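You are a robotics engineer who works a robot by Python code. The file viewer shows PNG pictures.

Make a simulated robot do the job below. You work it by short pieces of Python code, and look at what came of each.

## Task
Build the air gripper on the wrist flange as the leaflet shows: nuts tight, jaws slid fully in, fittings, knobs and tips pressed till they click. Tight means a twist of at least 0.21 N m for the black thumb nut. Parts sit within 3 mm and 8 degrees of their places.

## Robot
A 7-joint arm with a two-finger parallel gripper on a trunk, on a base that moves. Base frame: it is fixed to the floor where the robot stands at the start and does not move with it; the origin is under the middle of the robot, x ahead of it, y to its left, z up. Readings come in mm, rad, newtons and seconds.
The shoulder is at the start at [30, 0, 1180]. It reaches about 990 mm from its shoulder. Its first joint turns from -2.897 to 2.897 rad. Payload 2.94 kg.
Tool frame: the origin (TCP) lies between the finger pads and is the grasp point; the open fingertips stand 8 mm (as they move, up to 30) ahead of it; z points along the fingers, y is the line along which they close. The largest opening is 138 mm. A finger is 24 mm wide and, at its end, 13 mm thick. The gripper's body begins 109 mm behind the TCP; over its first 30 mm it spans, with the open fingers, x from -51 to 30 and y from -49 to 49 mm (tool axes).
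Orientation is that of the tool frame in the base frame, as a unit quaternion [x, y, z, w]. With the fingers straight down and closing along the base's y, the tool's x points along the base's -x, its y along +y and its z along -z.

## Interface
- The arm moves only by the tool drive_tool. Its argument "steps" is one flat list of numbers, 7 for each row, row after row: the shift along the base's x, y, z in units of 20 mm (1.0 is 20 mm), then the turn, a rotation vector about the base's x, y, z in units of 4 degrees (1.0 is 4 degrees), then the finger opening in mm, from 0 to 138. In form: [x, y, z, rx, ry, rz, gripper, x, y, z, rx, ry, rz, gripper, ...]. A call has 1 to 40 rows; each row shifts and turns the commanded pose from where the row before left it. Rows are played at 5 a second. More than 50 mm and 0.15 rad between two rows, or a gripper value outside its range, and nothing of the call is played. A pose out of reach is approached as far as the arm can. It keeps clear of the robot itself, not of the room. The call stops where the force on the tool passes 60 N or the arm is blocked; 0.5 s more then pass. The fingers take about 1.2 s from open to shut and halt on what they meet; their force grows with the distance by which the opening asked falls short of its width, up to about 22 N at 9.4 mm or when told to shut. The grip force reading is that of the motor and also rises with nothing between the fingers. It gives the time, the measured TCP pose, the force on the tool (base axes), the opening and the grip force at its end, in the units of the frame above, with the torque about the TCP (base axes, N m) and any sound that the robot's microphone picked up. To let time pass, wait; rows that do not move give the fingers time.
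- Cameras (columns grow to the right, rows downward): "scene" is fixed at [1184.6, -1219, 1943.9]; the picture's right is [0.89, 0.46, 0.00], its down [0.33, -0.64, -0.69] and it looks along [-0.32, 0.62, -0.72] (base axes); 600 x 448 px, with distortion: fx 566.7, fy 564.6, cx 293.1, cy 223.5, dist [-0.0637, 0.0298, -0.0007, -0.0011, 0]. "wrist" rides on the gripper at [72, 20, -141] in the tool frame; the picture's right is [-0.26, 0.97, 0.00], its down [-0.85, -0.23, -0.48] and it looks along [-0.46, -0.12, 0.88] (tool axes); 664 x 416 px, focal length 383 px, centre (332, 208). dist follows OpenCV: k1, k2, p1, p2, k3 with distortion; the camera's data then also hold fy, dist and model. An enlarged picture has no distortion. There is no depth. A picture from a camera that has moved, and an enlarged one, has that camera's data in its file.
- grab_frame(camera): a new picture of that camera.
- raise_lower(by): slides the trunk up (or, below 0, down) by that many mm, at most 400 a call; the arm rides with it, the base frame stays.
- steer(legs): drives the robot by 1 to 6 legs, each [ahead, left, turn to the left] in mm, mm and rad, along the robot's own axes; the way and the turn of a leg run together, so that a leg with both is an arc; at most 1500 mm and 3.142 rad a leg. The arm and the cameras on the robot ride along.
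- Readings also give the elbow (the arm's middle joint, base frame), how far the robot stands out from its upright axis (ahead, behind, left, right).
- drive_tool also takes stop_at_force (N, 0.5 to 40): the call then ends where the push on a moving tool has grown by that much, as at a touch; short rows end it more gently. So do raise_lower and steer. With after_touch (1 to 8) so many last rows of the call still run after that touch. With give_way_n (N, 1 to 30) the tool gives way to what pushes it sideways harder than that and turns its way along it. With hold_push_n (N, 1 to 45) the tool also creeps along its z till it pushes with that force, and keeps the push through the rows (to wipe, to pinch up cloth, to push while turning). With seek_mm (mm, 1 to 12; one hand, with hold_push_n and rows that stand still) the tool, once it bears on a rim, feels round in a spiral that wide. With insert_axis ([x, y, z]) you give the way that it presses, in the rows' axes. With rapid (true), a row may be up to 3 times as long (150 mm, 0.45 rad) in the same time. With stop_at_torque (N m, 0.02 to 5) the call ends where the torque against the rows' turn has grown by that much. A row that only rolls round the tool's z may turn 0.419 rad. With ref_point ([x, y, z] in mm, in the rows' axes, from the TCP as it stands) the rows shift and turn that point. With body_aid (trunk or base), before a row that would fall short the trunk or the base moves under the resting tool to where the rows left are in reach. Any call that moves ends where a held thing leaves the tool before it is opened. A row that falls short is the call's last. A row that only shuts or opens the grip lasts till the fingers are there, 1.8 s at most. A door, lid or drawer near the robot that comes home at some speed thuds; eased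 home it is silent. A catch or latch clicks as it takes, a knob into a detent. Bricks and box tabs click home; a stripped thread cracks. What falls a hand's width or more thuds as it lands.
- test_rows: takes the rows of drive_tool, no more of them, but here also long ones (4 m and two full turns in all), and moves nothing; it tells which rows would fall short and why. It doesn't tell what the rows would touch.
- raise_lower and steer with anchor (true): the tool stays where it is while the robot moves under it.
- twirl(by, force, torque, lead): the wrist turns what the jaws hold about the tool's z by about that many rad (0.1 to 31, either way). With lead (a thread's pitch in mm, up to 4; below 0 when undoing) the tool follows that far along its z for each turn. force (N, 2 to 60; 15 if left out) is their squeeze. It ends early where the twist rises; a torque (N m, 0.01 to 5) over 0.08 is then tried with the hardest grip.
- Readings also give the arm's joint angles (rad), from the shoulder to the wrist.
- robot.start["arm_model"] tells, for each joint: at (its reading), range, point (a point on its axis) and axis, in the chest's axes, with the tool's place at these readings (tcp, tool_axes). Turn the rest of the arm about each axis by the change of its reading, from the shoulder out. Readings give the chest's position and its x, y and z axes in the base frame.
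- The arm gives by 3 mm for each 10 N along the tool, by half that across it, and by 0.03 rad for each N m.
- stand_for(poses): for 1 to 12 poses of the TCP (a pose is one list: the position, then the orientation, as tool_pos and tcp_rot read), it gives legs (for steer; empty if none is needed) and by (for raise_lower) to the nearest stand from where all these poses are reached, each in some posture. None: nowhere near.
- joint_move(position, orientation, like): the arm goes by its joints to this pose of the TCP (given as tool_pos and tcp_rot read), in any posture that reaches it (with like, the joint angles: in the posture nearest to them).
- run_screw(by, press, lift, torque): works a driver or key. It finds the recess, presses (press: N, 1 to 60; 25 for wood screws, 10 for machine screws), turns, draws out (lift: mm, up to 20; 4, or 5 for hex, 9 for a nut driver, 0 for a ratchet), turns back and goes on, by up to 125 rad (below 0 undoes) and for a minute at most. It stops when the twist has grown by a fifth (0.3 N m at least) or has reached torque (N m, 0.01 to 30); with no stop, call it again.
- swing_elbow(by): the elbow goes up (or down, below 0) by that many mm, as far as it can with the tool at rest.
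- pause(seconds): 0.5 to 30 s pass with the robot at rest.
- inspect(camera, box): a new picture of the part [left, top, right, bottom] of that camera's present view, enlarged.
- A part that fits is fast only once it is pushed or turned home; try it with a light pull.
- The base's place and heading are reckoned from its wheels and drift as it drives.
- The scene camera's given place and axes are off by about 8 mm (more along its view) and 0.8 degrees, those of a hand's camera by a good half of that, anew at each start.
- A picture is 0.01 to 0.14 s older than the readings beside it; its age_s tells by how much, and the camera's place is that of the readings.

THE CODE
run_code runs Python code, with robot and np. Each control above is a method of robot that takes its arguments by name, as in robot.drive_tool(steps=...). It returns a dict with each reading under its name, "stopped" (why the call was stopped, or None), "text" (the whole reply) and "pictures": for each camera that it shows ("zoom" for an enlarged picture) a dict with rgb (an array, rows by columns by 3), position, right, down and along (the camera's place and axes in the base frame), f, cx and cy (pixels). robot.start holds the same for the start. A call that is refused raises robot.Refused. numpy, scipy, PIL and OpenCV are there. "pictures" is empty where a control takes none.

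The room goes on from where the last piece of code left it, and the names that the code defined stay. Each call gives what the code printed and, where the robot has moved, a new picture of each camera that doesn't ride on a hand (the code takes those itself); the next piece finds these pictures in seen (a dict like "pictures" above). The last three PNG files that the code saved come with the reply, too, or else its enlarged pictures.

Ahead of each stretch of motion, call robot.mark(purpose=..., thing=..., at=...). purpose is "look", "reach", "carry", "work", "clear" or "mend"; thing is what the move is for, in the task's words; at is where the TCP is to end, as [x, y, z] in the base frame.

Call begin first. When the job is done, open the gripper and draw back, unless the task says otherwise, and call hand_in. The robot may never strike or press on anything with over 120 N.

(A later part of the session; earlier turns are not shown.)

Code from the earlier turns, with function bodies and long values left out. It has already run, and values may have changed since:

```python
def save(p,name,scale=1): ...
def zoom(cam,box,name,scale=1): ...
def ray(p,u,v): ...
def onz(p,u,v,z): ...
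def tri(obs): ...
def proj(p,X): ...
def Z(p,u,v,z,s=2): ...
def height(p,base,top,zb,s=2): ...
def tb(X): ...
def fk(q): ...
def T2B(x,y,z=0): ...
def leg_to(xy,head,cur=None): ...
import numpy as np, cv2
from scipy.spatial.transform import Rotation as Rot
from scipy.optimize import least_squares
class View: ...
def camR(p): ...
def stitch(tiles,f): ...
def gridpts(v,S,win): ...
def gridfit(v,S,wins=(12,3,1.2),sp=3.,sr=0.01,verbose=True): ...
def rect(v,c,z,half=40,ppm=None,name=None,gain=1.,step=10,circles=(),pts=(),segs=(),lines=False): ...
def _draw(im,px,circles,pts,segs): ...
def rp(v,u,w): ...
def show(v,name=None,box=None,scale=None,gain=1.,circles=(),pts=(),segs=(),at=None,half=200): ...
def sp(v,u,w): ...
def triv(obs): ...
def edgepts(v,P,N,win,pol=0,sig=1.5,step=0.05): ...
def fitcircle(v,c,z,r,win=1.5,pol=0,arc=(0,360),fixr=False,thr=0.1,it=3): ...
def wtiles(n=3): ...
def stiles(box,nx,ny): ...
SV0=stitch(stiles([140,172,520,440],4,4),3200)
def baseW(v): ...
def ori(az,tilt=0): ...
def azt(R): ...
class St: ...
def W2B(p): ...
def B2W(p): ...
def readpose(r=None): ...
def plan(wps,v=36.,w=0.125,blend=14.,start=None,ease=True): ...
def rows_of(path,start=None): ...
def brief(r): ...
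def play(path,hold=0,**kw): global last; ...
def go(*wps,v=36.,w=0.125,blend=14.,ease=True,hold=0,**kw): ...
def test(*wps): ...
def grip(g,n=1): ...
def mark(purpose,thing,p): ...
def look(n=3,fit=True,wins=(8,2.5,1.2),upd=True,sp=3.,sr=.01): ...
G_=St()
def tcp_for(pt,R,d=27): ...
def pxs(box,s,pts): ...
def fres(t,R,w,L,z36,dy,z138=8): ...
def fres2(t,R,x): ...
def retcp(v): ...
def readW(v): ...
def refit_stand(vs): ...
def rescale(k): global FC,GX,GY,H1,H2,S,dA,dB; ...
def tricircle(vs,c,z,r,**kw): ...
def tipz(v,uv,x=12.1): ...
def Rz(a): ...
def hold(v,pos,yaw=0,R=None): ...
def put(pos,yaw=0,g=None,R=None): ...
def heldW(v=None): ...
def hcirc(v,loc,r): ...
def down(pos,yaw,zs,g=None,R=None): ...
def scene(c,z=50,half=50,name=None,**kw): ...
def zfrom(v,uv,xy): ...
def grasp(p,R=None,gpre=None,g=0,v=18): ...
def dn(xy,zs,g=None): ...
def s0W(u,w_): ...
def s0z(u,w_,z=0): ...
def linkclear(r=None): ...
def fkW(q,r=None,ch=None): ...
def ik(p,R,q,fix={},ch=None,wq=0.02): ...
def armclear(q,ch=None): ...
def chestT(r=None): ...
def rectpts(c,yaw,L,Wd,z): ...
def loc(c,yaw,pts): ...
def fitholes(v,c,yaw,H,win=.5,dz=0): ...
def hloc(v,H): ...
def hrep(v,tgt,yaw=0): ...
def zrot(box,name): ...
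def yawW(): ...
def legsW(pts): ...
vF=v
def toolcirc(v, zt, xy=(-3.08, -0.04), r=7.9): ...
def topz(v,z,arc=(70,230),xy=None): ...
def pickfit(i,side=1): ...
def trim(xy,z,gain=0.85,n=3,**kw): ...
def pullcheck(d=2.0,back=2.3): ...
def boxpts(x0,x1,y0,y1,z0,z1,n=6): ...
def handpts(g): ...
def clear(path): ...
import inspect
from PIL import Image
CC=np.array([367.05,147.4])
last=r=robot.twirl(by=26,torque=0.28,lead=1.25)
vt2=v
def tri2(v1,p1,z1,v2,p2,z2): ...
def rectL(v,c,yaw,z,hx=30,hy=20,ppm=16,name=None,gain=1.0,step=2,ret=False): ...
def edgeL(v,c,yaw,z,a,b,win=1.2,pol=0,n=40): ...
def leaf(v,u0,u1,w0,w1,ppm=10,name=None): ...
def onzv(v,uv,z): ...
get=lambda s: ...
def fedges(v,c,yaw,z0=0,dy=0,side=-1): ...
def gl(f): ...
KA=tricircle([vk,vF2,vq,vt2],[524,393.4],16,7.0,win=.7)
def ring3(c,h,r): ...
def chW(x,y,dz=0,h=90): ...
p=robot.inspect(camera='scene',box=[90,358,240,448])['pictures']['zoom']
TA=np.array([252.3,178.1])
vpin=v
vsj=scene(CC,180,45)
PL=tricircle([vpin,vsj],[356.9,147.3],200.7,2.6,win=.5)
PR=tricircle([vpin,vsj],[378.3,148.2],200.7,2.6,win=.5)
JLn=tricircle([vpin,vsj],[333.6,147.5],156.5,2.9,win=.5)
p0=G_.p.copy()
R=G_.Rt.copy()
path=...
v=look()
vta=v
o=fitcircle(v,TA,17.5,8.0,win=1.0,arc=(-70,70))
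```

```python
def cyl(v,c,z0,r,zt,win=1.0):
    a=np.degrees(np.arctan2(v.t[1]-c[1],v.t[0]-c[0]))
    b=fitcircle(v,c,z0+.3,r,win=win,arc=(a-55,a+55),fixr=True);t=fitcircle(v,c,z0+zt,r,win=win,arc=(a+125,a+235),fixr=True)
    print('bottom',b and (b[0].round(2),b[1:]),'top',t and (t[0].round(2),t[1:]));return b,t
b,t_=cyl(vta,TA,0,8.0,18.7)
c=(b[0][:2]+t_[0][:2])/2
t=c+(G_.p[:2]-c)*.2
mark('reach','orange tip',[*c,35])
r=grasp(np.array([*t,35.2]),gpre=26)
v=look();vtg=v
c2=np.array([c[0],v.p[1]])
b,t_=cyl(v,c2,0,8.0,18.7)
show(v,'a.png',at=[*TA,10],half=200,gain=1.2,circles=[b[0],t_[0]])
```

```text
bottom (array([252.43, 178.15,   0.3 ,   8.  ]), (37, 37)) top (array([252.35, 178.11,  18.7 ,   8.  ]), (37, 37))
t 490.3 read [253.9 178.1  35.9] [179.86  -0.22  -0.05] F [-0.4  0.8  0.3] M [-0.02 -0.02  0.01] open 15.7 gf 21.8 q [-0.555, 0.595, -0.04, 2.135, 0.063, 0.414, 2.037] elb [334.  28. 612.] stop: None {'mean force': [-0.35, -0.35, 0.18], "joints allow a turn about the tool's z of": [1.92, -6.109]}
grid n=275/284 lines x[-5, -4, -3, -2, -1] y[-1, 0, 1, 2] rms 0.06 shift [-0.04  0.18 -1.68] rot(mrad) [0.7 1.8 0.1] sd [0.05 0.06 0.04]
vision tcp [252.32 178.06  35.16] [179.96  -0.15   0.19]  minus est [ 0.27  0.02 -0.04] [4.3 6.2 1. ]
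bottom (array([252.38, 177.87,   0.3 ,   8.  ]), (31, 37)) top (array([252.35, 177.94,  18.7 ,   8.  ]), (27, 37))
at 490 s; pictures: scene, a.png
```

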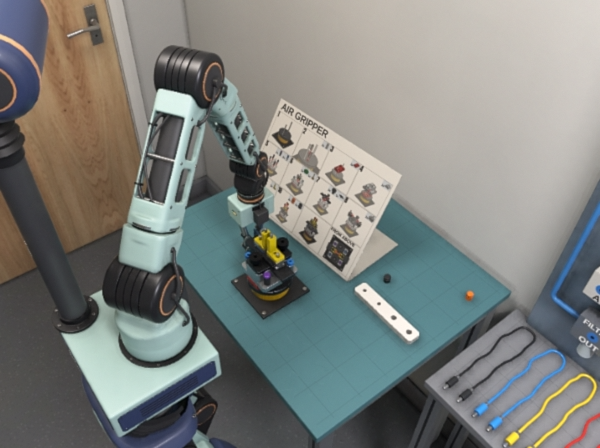

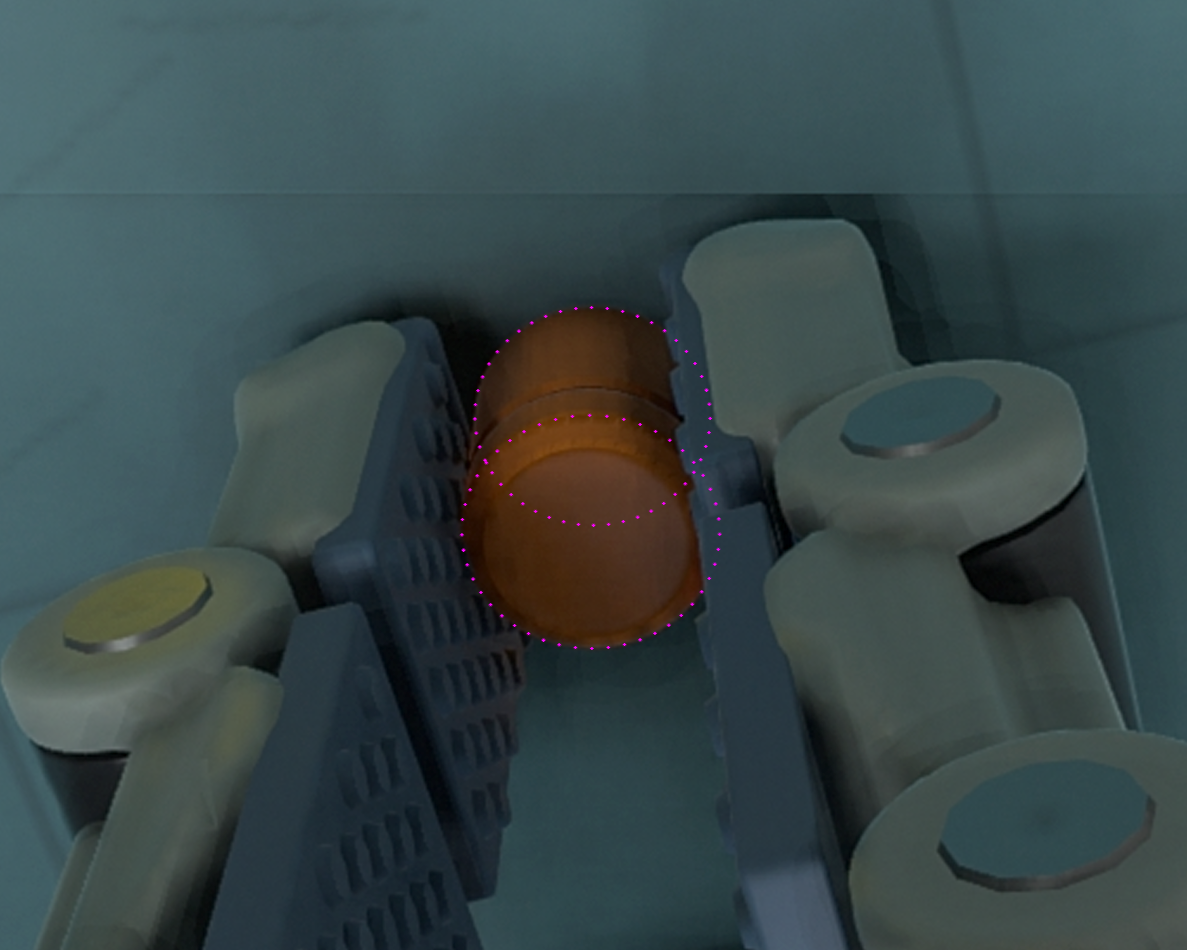

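```python
hold(vtg,[252.37,177.92,0],0)
ZU=188.8
path=plan([put([254,177,140],0,0),put([300,160,218],0,0),put([*PL[:2],220],0,0),put([*PL[:2],205.5],0,0)],blend=25)
mark('carry','orange tip',path[-1][0])
r=play(path,hold=2)
v=look();hrep(v,[*PL[:2],205.5],0)
hp=heldW(v)[0];cyl(v,hp,hp[2],8.0,18.7)
scene(PL,200,35,'b.png',gain=1.2,circles=[(*hp,8.0),(*PL,2.6),(*PR,2.6)])
```

```text
held at [-0.14 -0.26 35.16]
t 493.3 read [358.2 147.4 242.7] [179.86   0.05  -0.22] F [-0.4  0.4  0.1] M [0.   0.02 0.01] open 15.7 gf 22.2 q [-0.475, -0.009, -0.178, 2.218, -0.003, 0.935, 1.871] elb [ 444. -139.  696.] stop: None {'mean force': [0.26, 0.21, -0.19], "joints allow a turn about the tool's z of": [1.047, -4.887]}
grid n=664/668 lines x[-4, -3, -2, -1, 0, 1, 2] y[-1, 0, 1, 2, 3, 4] rms 0.05 shift [ 0.78 -1.02 -0.19] rot(mrad) [2.5 1.  1.5] sd [0.04 0.05 0.05]
vision tcp [357.4  146.49 242.77] [179.93   0.14   0.01]  minus est [ 0.47 -1.31  2.1 ] [-3.  -5.1 -0.6]
held - target [ 0.65 -1.41  2.11] rot deg [-0.17 -0.29 -0.03]
bottom (array([357.66, 146.23, 207.91,   8.  ]), (31, 37)) top (array([357.4 , 146.2 , 226.31,   8.  ]), (36, 37))
at 493 s; pictures: scene, b.png
```

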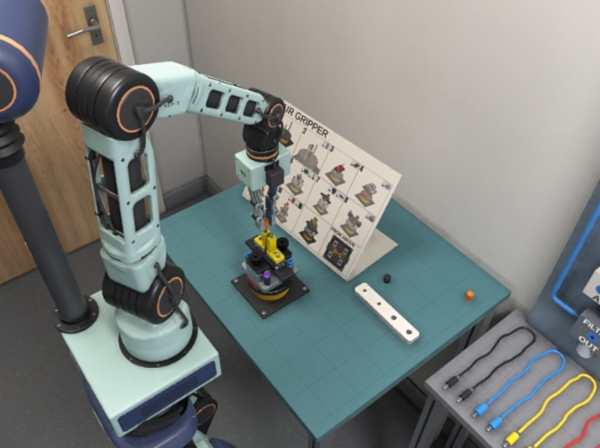

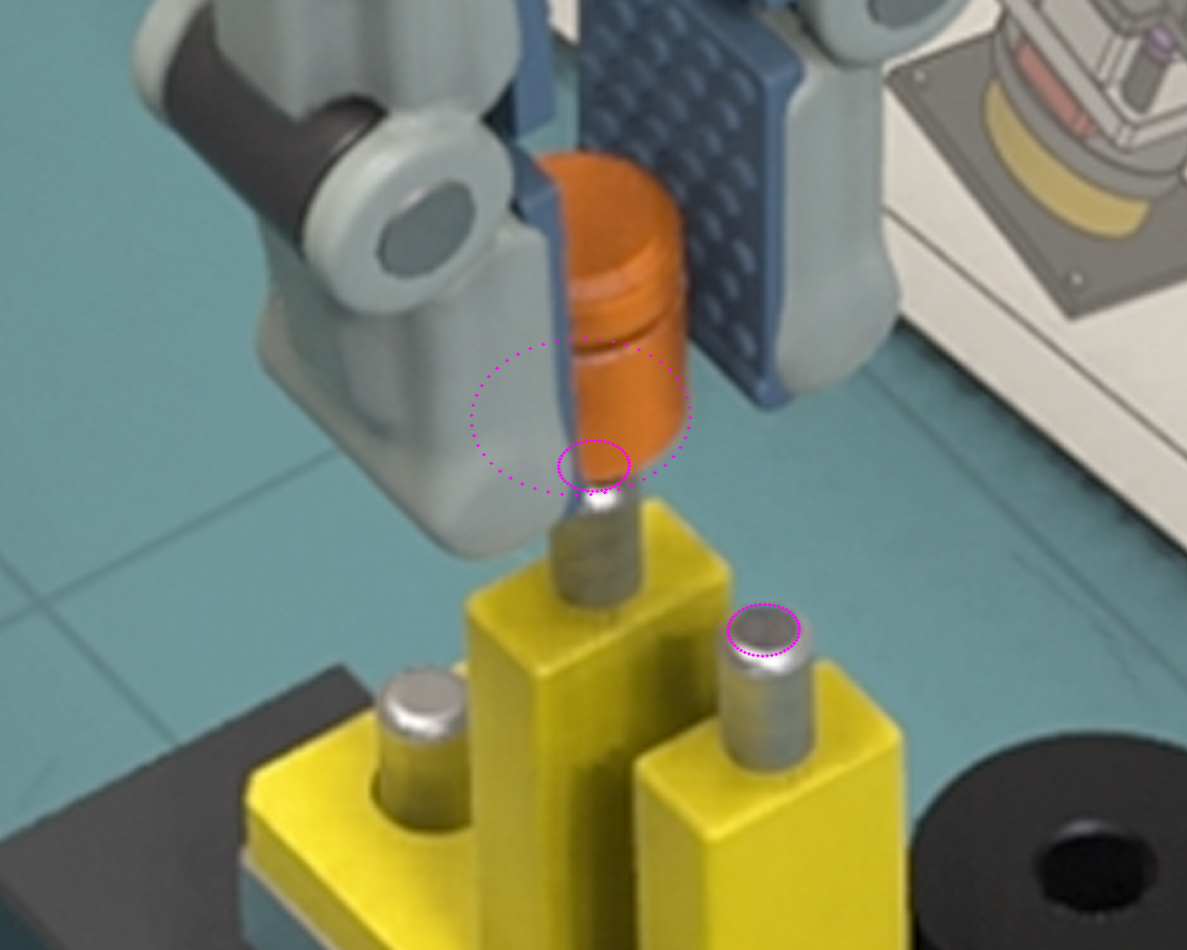

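```python
mark('carry','orange tip',put([*PL[:2],ZU],0,0)[0])
r=trim(PL[:2],203.3,gain=.8)
v=look();hrep(v,[*PL[:2],203.3],0)
p=heldW()[0]
if np.linalg.norm(p[:2]-PL[:2])<.9:
    t=p[:2]+(PL[:2]-p[:2])*.6
    mark('work','orange tip',put([*PL[:2],ZU],0,0)[0])
    r=play(dn(t,[201.8,200.6,199.4,198,196,194,192.3,191,190,189,188,187,186,185,184]),hold=1,stop_at_force=14)
    v=look();hrep(v,[*PL[:2],ZU],0)
hp=heldW(v)[0];cyl(v,hp,hp[2],8.0,18.7)
scene(PL,195,35,'b.png',gain=1.2,circles=[(*hp,8.0),(*PR,2.6)])
```

```text
t 494.2 read [357.  149.2 238.1] [179.86   0.07  -0.34] F [-0.2 -1.   0.3] M [-0.02 -0.02  0.01] open 15.7 gf 22.2 q [-0.473, 0.003, -0.18, 2.218, -0.002, 0.923, 1.868] elb [ 445. -138.  691.] stop: None {"joints allow a turn about the tool's z of": [1.047, -4.712]}
grid n=654/659 lines x[-4, -3, -2, -1, 0, 1, 2] y[-1, 0, 1, 2, 3, 4] rms 0.04 shift [ 0.55 -1.47 -0.94] rot(mrad) [1.5 2.2 0.7] sd [0.04 0.05 0.05]
vision tcp [357.34 148.49 238.63] [179.89   0.13  -0.02]  minus est [0.46 0.87 0.17] [-0.6  0.1 -0.6]
held - target [0.59 0.57 0.17] rot deg [-0.21 -0.29 -0.07]
t 497.6 read [357.6 149.3 222.6] [179.75   0.11   0.02] F [ 0.3 -1.3 13. ] M [-0.04 -0.02  0.03] open 15.7 gf 21.9 q [-0.469, 0.031, -0.18, 2.239, 0.007, 0.873, 1.861] elb [ 440. -127.  694.] stop: None {"joints allow a turn about the tool's z of": [1.047, -4.887], 'heard': 'snap'}
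grid n=648/650 lines x[-4, -3, -2, -1, 0, 1, 2] y[-1, 0, 1, 2, 3, 4] rms 0.04 shift [ 1.22 -0.81 -0.23] rot(mrad) [ 1.1  1.4 -0.8] sd [0.04 0.05 0.05]
vision tcp [357.06 148.81 223.37] [179.85   0.04   0.11]  minus est [0.08 0.66 4.21] [ 2.4  1.6 -0.7]
held - target [ 0.25  0.97 -0.59] rot deg [-0.07 -0.19 -0.11]
bottom (array([357.27, 148.57, 188.51,   8.  ]), (31, 37)) top (array([357.23, 148.66, 206.91,   8.  ]), (35, 37))
at 498 s; pictures: scene, b.png
```

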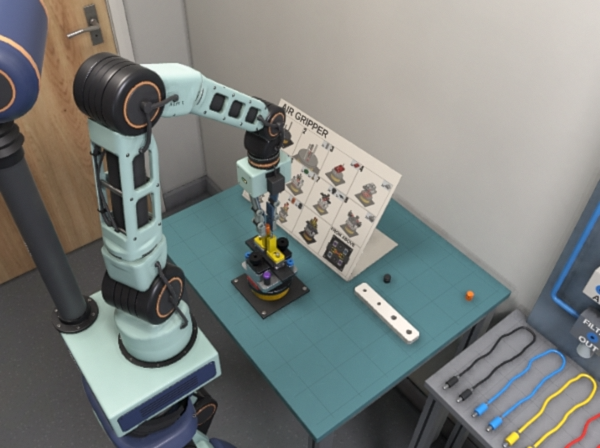

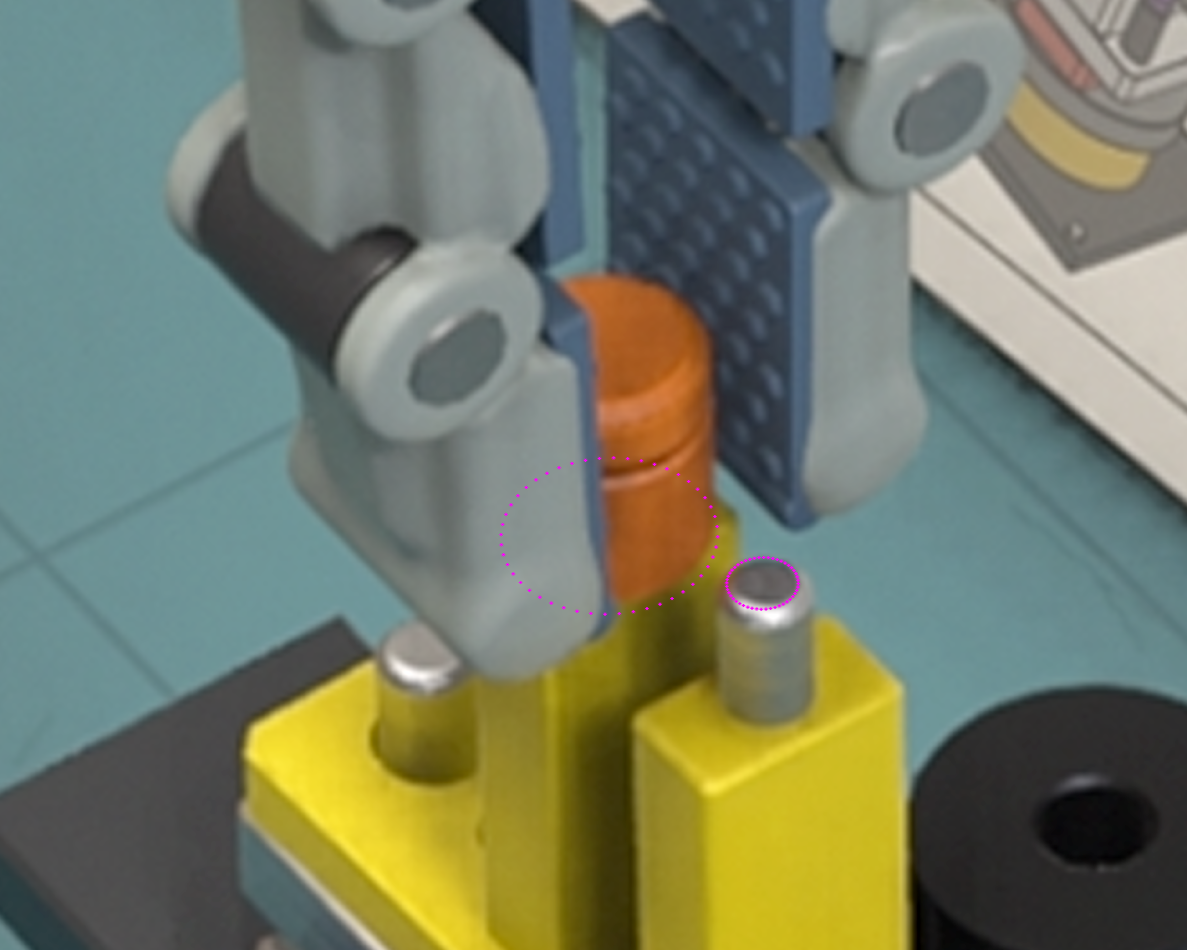

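```python
for az,tl in ((270,0),(300,0),(330,0),(360,0),(360,8),(240,0),(315,8)):
    print(az,tl,end=' ');clear([(np.array([*KA[:2],z]),ori(az,tl),28) for z in (34,60,100,140,180,220,260)])
for az in (270,300,330,360):
    o=ik(np.array([*KA[:2],34.]),ori(az),np.array([.1,.9,0,1.5,0,.8,(270-az)/57.]));print(az,np.round(o[0],2),o[1],armclear(o[0]))
```

```text
270 0 min leaflet 15 (row 0 of 7) wall 189
300 0 min leaflet 3 (row 1 of 7) wall 171
330 0 min leaflet 9 (row 0 of 7) wall 170
360 0 min leaflet 16 (row 0 of 7) wall 189
360 8 min leaflet 32 (row 0 of 7) wall 189
240 0 min leaflet 8 (row 0 of 7) wall 171
315 8 min leaflet 18 (row 0 of 7) wall 179
270 [ 0.14  0.89  0.02  1.49 -0.03  0.77 -0.11] 2.612640845391529e-05 (array([495., 127., 534.]), 438, 112, 102)
300 [ 0.14  0.89  0.02  1.49 -0.03  0.77 -0.63] 2.5678091563507624e-05 (array([495., 127., 534.]), 438, 113, 102)
330 [ 0.14  0.89  0.02  1.48 -0.03  0.77 -1.15] 2.5213351163767787e-05 (array([495., 127., 534.]), 438, 113, 102)
360 [ 0.14  0.89  0.02  1.48 -0.03  0.77 -1.68] 2.473013642347217e-05 (array([495., 127., 534.]), 438, 113, 102)
at 498 s; pictures: none, as the robot has not moved
```

```python
p0=G_.p.copy();R=G_.Rt.copy()
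mark('clear','orange tip',p0+[0,0,30])
r=play([(p0+[0,0,2.2],R,0),(p0+[0,-.6,4.0],R,0),(p0+[0,-.6,4.0],R,25)])
G_.p=p0+[0,0,.3]
Rk=ori(360,8)
def tcpon(c,h0,R,d=31.1): return np.array([*c[:2],h0])-R[:,2]*d
pk=tcpon(KA,3.8,Rk)
path=plan([(G_.p+[0,0,34],R,26),(np.array([470,215,255.]),ori(270,4),28),(pk+[8,-25,150],Rk,30),(pk+[0,0,70],Rk,30),(pk+[0,0,22],Rk,30)],blend=28)
clear(path)
mark('reach','black knob',path[-1][0])
r=play(path,hold=1);linkclear()
v=look();vka=v
b,t_=cyl(v,KA,0,9.0,15.7)
show(v,'a.png',at=[*KA[:2],10],half=200,gain=2.2,circles=[b[0],t_[0]])
vsj=scene(CC,180,45,'b.png')
```

```text
t 498.5 read [356.5 147.9 222.6] [179.86   0.11   0.02] F [ 0.8  0.1 -0.5] M [0.01 0.   0.02] open 24.7 gf 0.1 q [-0.471, 0.024, -0.178, 2.246, 0.003, 0.871, 1.866] elb [ 440. -130.  696.] stop: None {"joints allow a turn about the tool's z of": [1.047, -4.887]}
min leaflet 38 (row 31 of 33) wall 189
t 505.5 read [528.8 393.7  54.3] [ 0.03  7.76 -0.16] F [ 0.4 -0.1 -0.2] M [-0.01  0.02  0.01] open 29.1 gf 0.0 q [0.18, 0.871, -0.028, 1.466, 0.209, 0.841, -1.909] elb [505. 123. 544.] stop: None {"joints allow a turn about the tool's z of": [5.411, -1.92]}
axis distance to leaflet top: forearm 150 hand 127
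grid n=493/502 lines x[-5, -4, -3, -2, -1, 0] y[1, 2, 3, 4, 5, 6] rms 0.04 shift [ 0.76 -1.26 -1.88] rot(mrad) [-1.  -1.6  0.5] sd [0.02 0.03 0.03]
vision tcp [530.69 393.21  53.9 ] [ 0.01  7.8  -0.03]  minus est [ 2.49  0.24 -2.7 ] [ 0.6 -3.5  0.1]
bottom (array([524.98, 392.35,   0.3 ,   9.  ]), (36, 37)) top (array([524.75, 392.4 ,  15.7 ,   9.  ]), (37, 37))
at 506 s; pictures: scene, a.png, b.png
```

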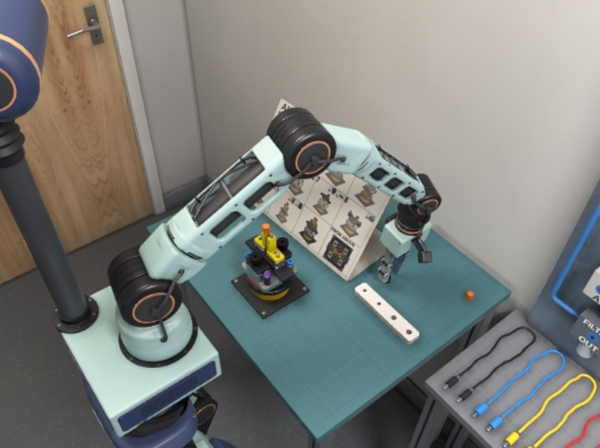

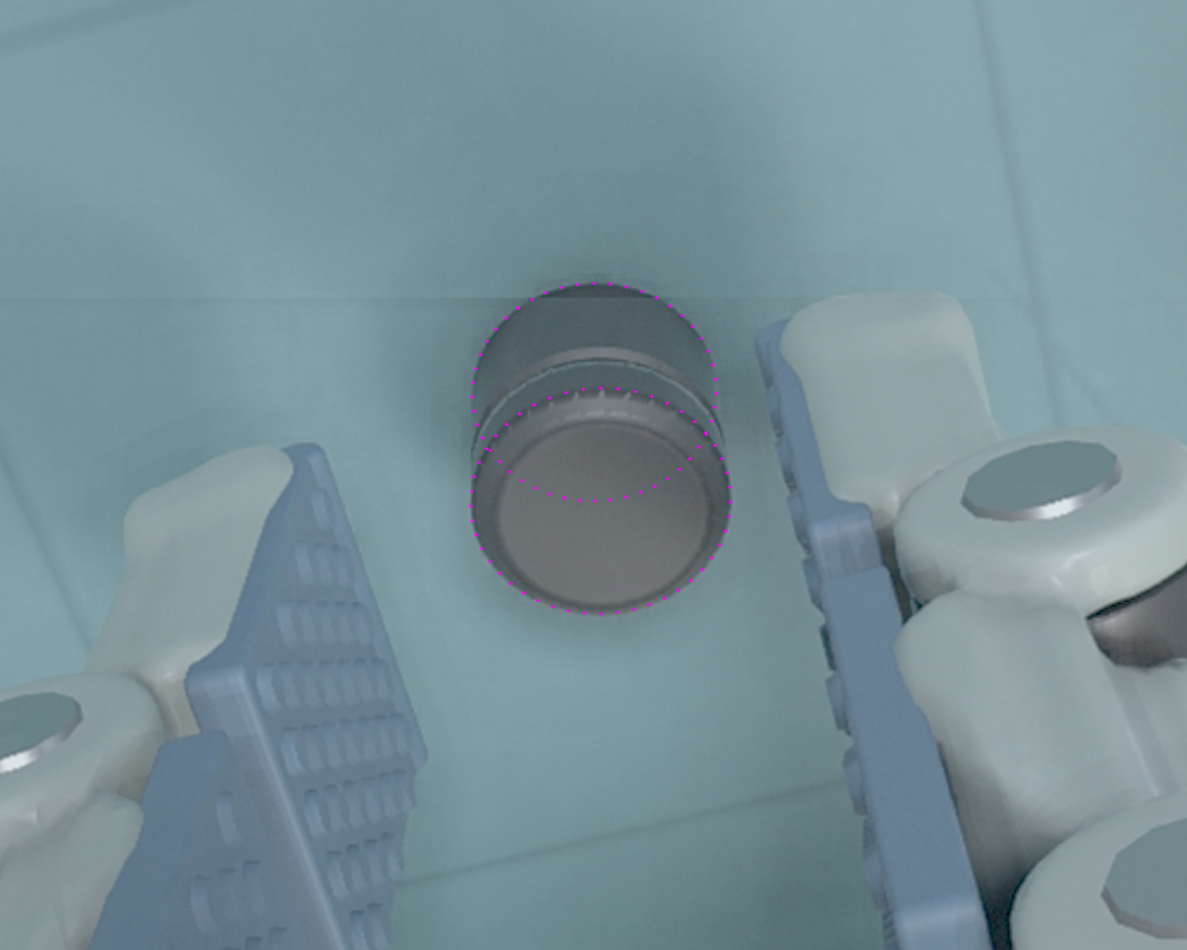

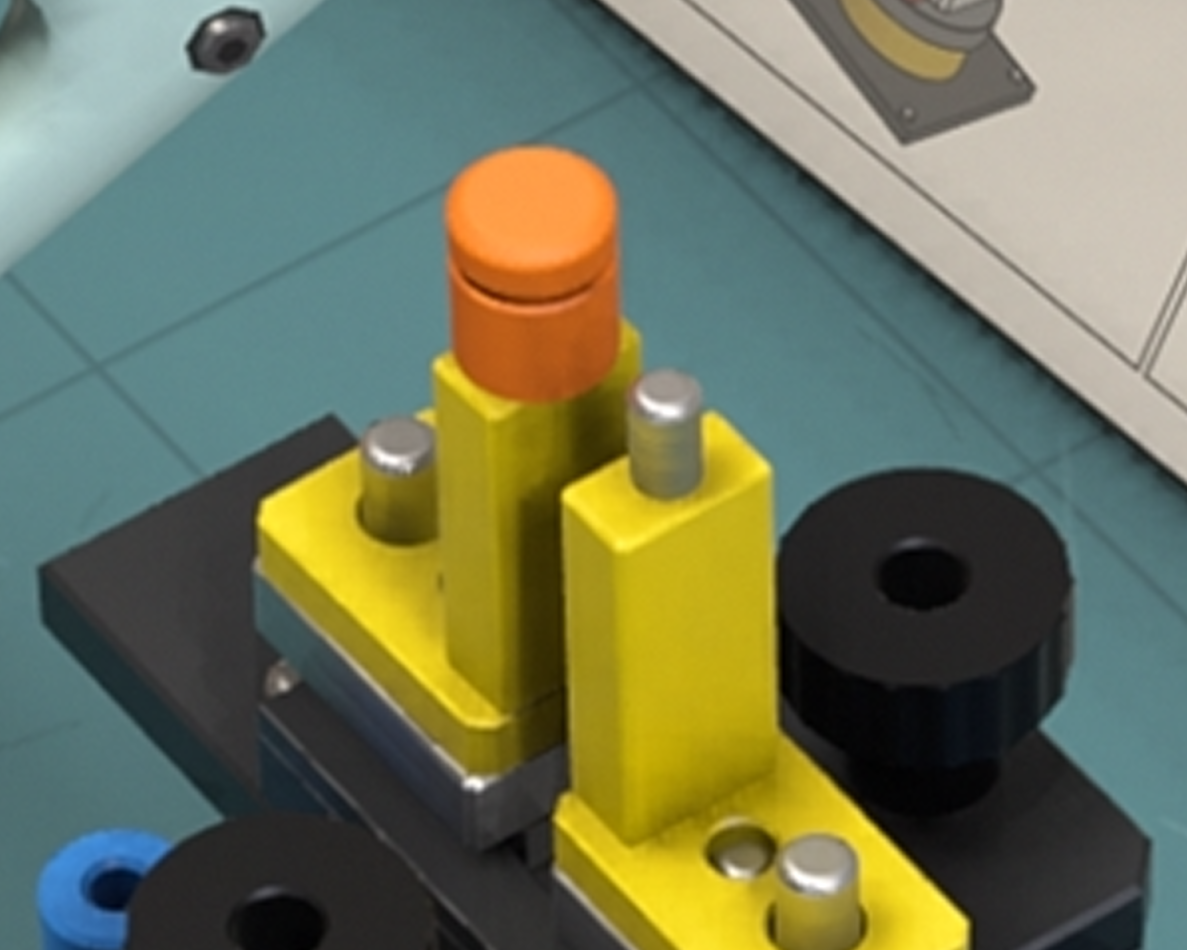

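```python
KA=np.array([524.88,392.37])
pk=tcpon(KA,3.9,G_.Rt)+[.6,0,0]
t=pk[:2]+(G_.p[:2]-pk[:2])*.2
mark('reach','black knob',pk)
r=grasp(np.array([*t,pk[2]]),gpre=28)
v=look();vkg=v
b,t_=cyl(v,np.array([KA[0],v.p[1]]),0.2,9.0,15.8)
show(v,'a.png',at=[*KA[:2],10],half=200,gain=2.2,circles=[b[0],t_[0]])
vsj=scene([401,148],155,25)
for c in ([401.3,148.2],):
    print(fitcircle(vsj,c,156.4,2.7,win=.5),fitcircle(vsj,c,155.0,3.8,win=.6,arc=(60,200),fixr=True))
show(vsj,'b.png',at=[401,148,155],half=14*vsj.f/np.linalg.norm(np.array([401,148,155])-SV0.t),circles=[(401.3,148.2,156.4,2.7),(401.3,148.2,146.7,3.8)])
```

```text
t 507.3 read [527.2 390.6  35.1] [ 0.03  7.76 -0.16] F [-0.4  0.2 -0.3] M [-0.02  0.03 -0.02] open 17.8 gf 21.8 q [0.182, 0.901, -0.021, 1.471, 0.209, 0.805, -1.913] elb [507. 127. 533.] stop: None {'mean force': [-0.05, 0.0, 0.33], "joints allow a turn about the tool's z of": [5.411, -1.92]}
grid n=427/436 lines x[-4, -3, -2, -1, 0] y[1, 2, 3, 4, 5, 6] rms 0.05 shift [ 0.59 -0.99 -0.79] rot(mrad) [-1.9 -2.2  0.8] sd [0.02 0.03 0.03]
vision tcp [528.64 391.57  34.77] [ 0.02  7.79 -0.03]  minus est [-1.26 -0.96  0.06] [-0.  -0.2  0.2]
bottom (array([525.02, 391.77,   0.5 ,   9.  ]), (35, 37)) top (array([524.92, 391.9 ,  16.  ,   9.  ]), (36, 37))
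(array([401.14316416, 148.59678385, 156.4       ,   3.00608061]), 89, 120) (array([401.08566534, 148.36447627, 155.        ,   3.8       ]), 35, 47)
at 507 s; pictures: scene, a.png, b.png
```

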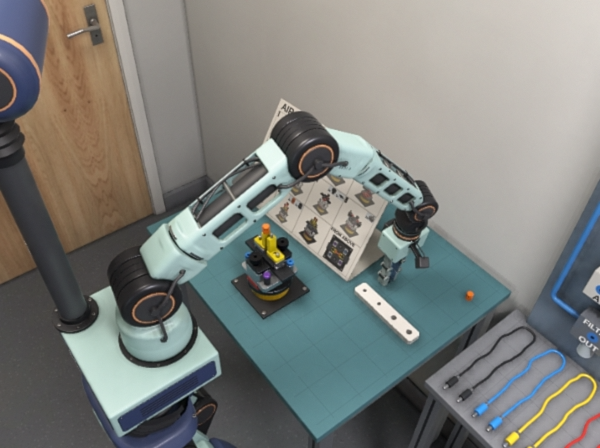

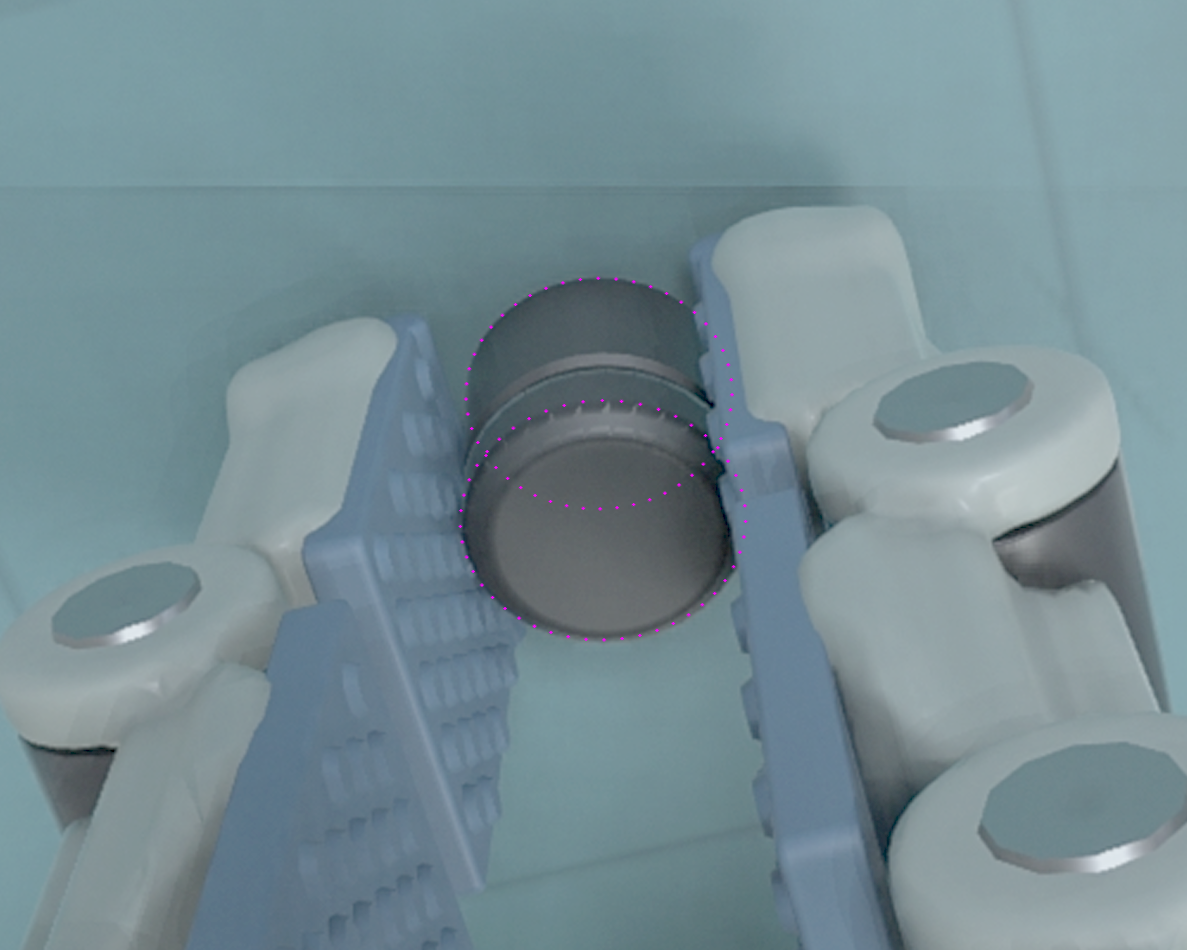

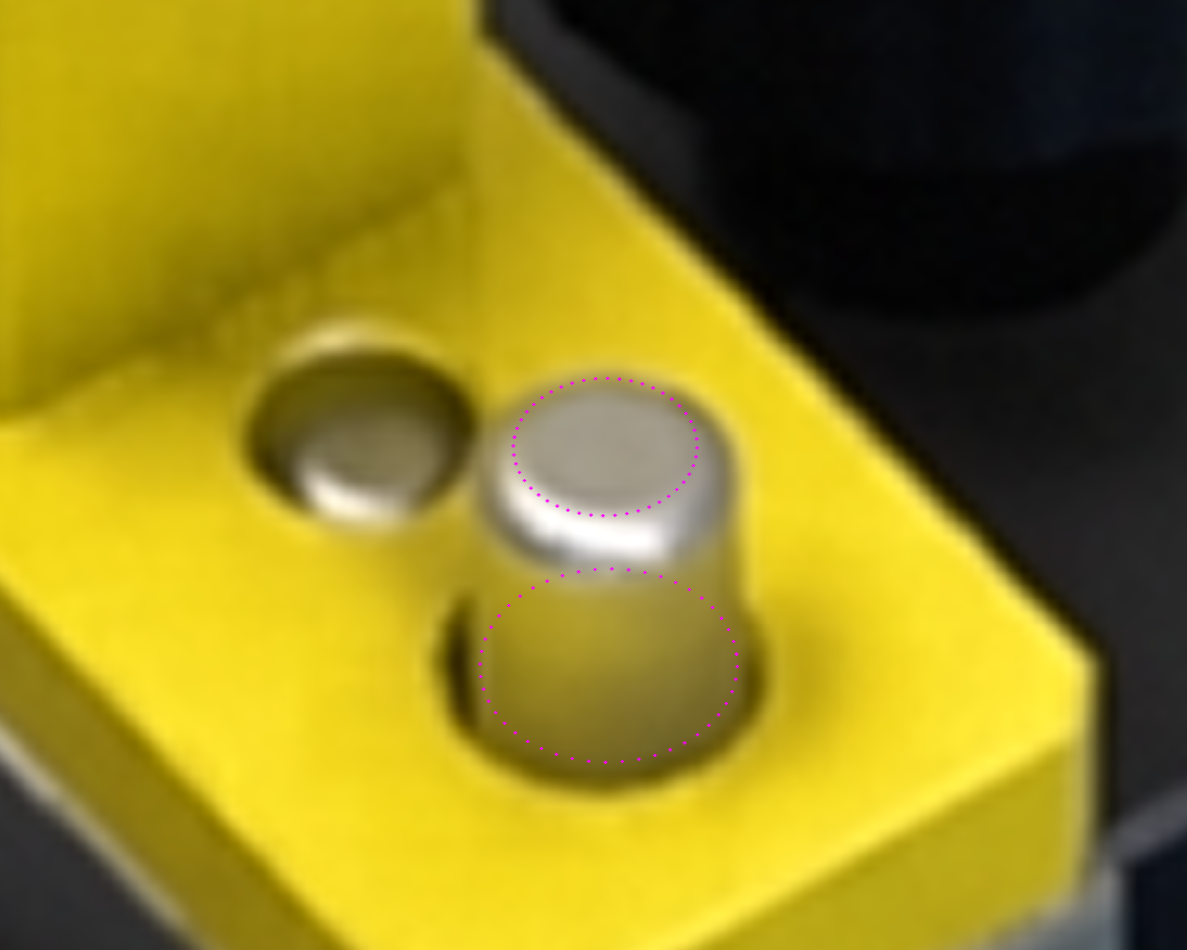

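```python
hold(vkg,[524.97,391.82,0],0)
JR=np.array([401.25,148.2]);ZK2=146.7
path=plan([put([528,385,70],0,0),put([500,260,172],0,0),put([425,150,178],0,0),put([*JR,174],0,0),put([*JR,161],0,0)],blend=22)
clear(path)
mark('carry','black knob',path[-1][0])
r=play(path,hold=2)
v=look();hrep(v,[*JR,161],0)
hp=heldW(v)[0];cyl(v,hp,hp[2]+.2,9.0,15.8)
show(v,'a.png',at=[*JR,160],half=260,gain=1.6,circles=[(*hp,9.0),(*JR,146.7,4.9),(*PR,2.6)])
scene(JR,160,35,'b.png',gain=1.4,circles=[(*hp,9.0),(*JR,146.7,3.8)])
```

```text
held at [ 1.08 -0.23 34.95]
min leaflet 37 (row 0 of 15) wall 191
t 510.8 read [404.3 148.7 196. ] [ 0.03  8.1  -0.09] F [0.1 0.3 0.3] M [-0.   -0.02 -0.05] open 15.5 gf 21.8 q [0.017, 0.045, 0.054, 2.327, 0.199, 0.771, -1.676] elb [ 452. -124.  691.] stop: None {'mean force': [-0.15, 0.57, -0.1], "joints allow a turn about the tool's z of": [4.712, -1.222]}
grid n=423/436 lines x[-7, -6, -5, -4, -3, -2, -1] y[-1, 0, 1, 2, 3] rms 0.06 shift [-0.41 -0.69 -0.42] rot(mrad) [-0.1 -0.   1.8] sd [0.04 0.07 0.04]
vision tcp [404.83 147.87 196.09] [359.97   8.09   0.06]  minus est [-0.09 -0.08  0.32] [-1.6  5.3 -0.8]
held - target [-0.27 -0.13  0.34] rot deg [-0.09  0.3  -0.05]
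bottom (array([400.25, 149.28, 161.84,   9.  ]), (13, 37)) top (array([400.86, 147.52, 177.34,   9.  ]), (13, 37))
at 511 s; pictures: scene, a.png, b.png
```

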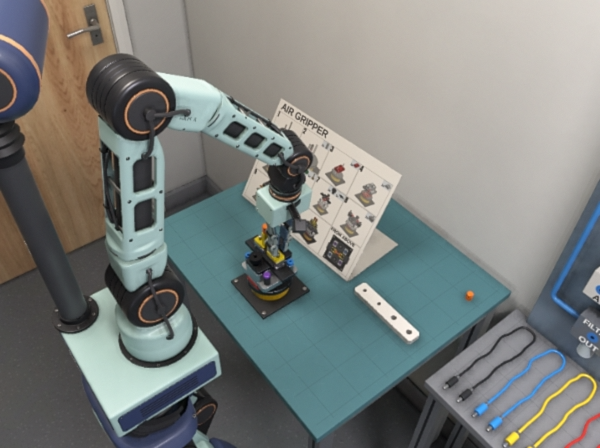

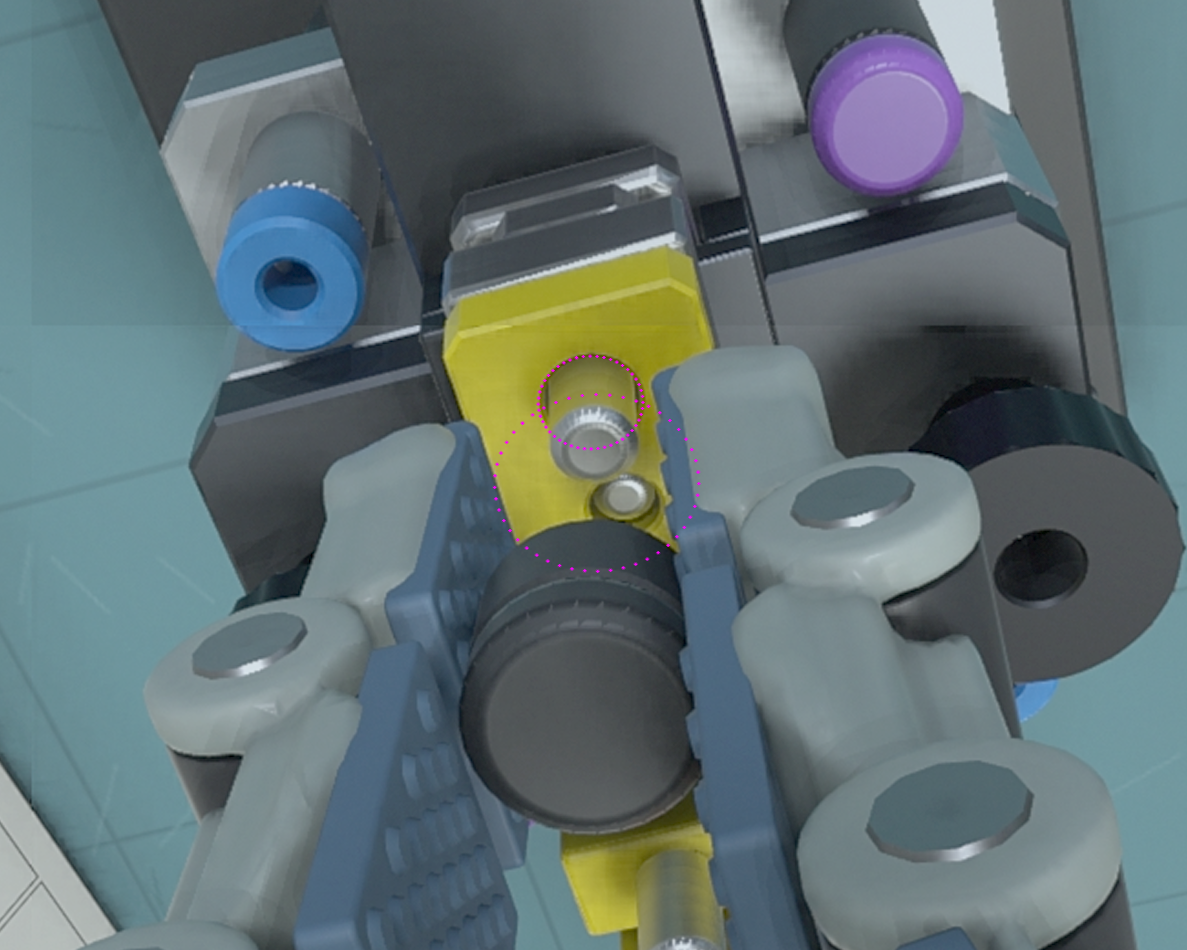

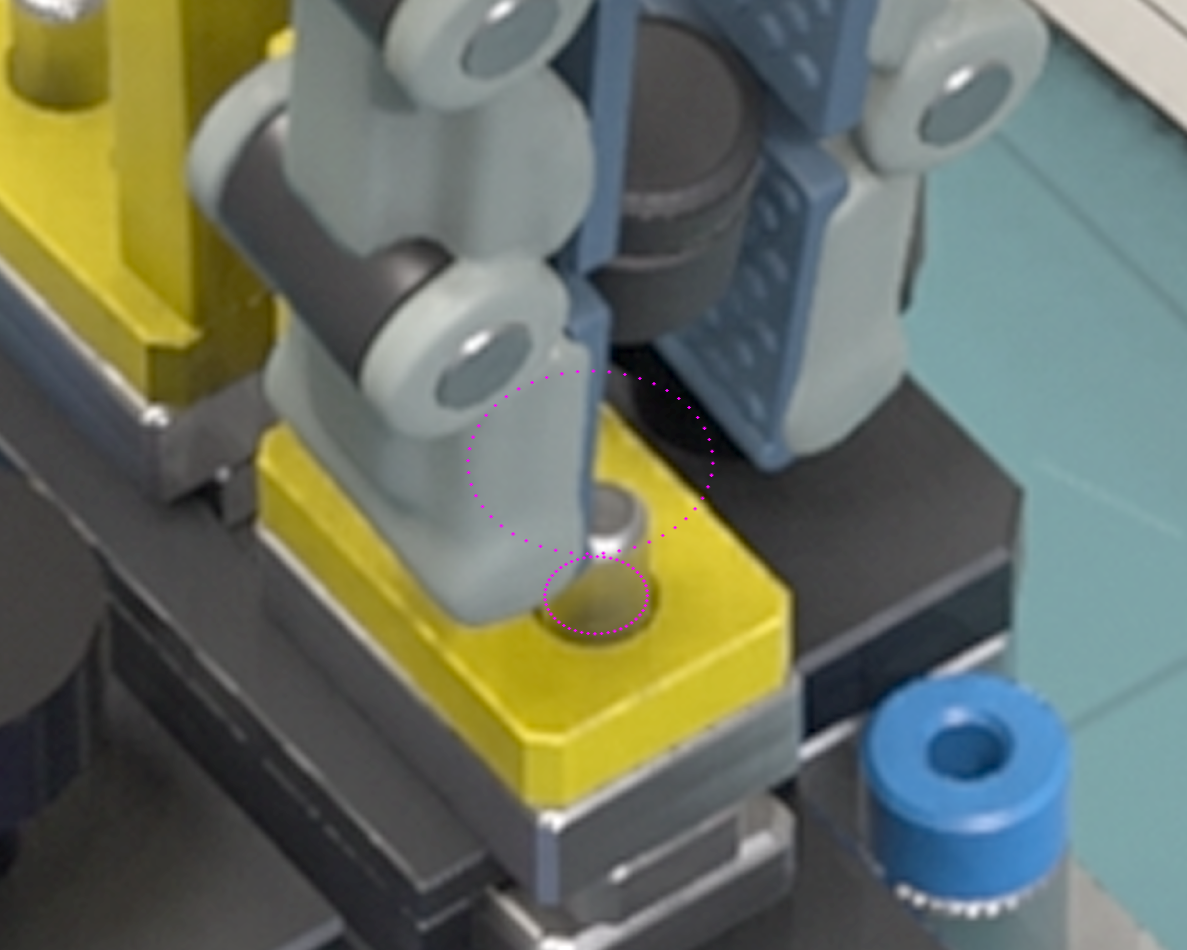

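```python
vbad=v
Xg=np.array([404,148,190.])
vsb=scene(Xg,190,30)
show(vsb,'a.png',at=Xg,half=26*vsb.f/np.linalg.norm(Xg-SV0.t),gain=2.2)
show(vbad,'b.png',at=Xg,half=170,gain=2.0)
print(last['text'])
```

```text
time_s: 510.8
tool_pos: [765.9, -472.9, 1043.4]
tcp_rot: [0.977, -0.201, -0.069, -0.015]
wrist_force: [0.2, 0.2, 0.3]
mean force: [-0.15, 0.57, -0.1]
moment: [-0.01, -0.02, -0.05]
opening: 15.5
gripper_force: 21.8
joint angles: [0.017, 0.045, 0.054, 2.327, 0.199, 0.771, -1.676]
elbow: [701.9, -741.9, 1538.7]
joints allow a turn about the tool's z of: [4.712, -1.222]
trunk travel left (down, up): [-403.0, 51.0]
robot x, y, heading: [673.7, -812.1, 1.164]
stands out: [396.0, 283.0, 283.0, 283.0]
chest position: [673.5, -813.6, 1181.9]
chest axes: [[0.3949, 0.9187, 0.0], [-0.9187, 0.3949, 0.0], [0.0, 0.0, 1.0]]
at 511 s; pictures: a.png, b.png
```

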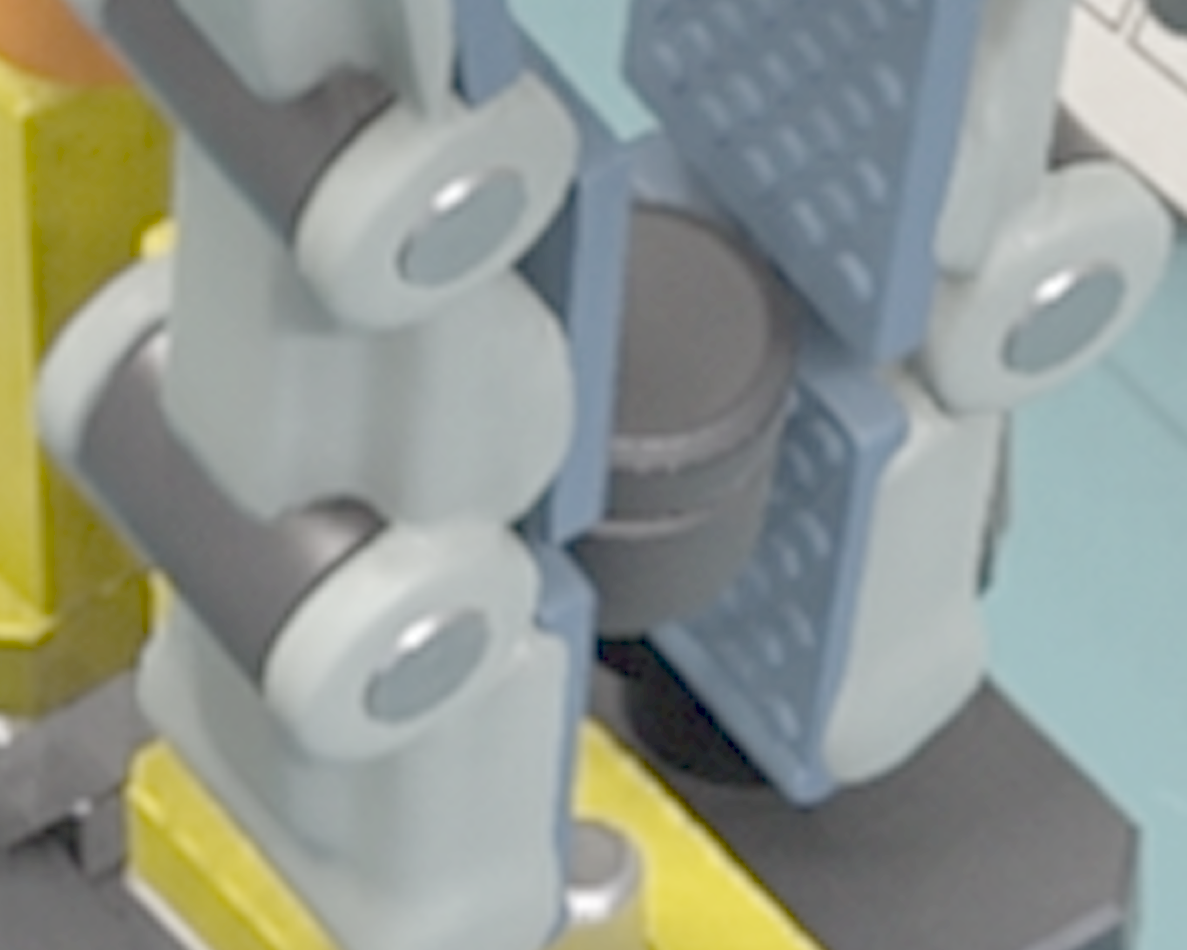

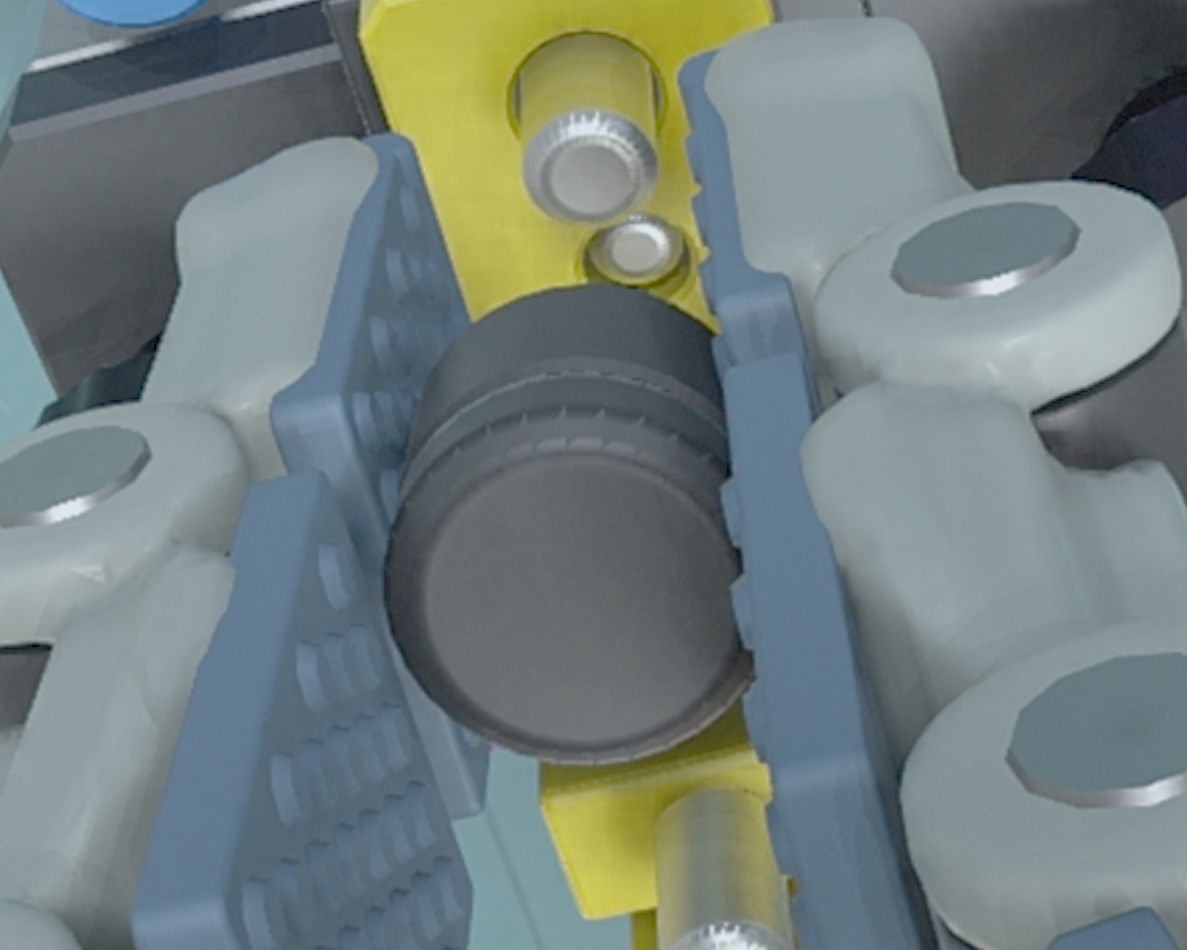

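```python
show(vsb,'a.png',at=Xg,half=26*vsb.f/np.linalg.norm(Xg-SV0.t),gain=2.2)
so=[(vsb,sp(vsb,*p),16.0) for p in ((640,202),(710,215),(770,260),(800,320))]+[(vsb,sp(vsb,*p),.5) for p in ((600,638),(650,632),(700,610),(740,572))]
show(vbad,'b.png',at=Xg,half=170,gain=2.0)
so+=[(vbad,sp(vbad,*p),16.0) for p in ((387,570),(410,670),(480,742),(590,766),(690,735))]+[(vbad,sp(vbad,*p),.5) for p in ((440,357),(470,322),(530,294),(596,286),(660,298),(715,332))]
def cres(x,obs,r=9.0):
    Rk_=Rot.from_rotvec([x[3],x[4],0]).as_matrix();n=Rk_[:,2];e=[]
    for vv,uv,h in obs:
        c=x[:3]+n*h;d=vv.R@vv.dirs(uv);P=vv.t+d*((c-vv.t)@n)/(d@n);e.append(np.linalg.norm(P-c)-r)
    return np.array(e)
s=least_squares(cres,[402,148,182,0,0],args=(so,));print(s.x[:3].round(2),np.degrees(s.x[3:]).round(1),s.fun.round(2))
Rkn=Rot.from_rotvec([s.x[3],s.x[4],0]).as_matrix()
hold(vbad,s.x[:3],R=Rkn)
```

```text
[404.83 147.85 188.84] [-0.8 11. ] [-0.21  0.21  0.24  0.2   0.44  0.23 -0.01 -0.15 -0.25 -0.16  0.19  0.15  0.03 -0.02  0.09 -0.09 -0.13 -0.05 -0.07]
held at [1.02 0.01 7.18]
at 511 s; pictures: a.png, b.png
```

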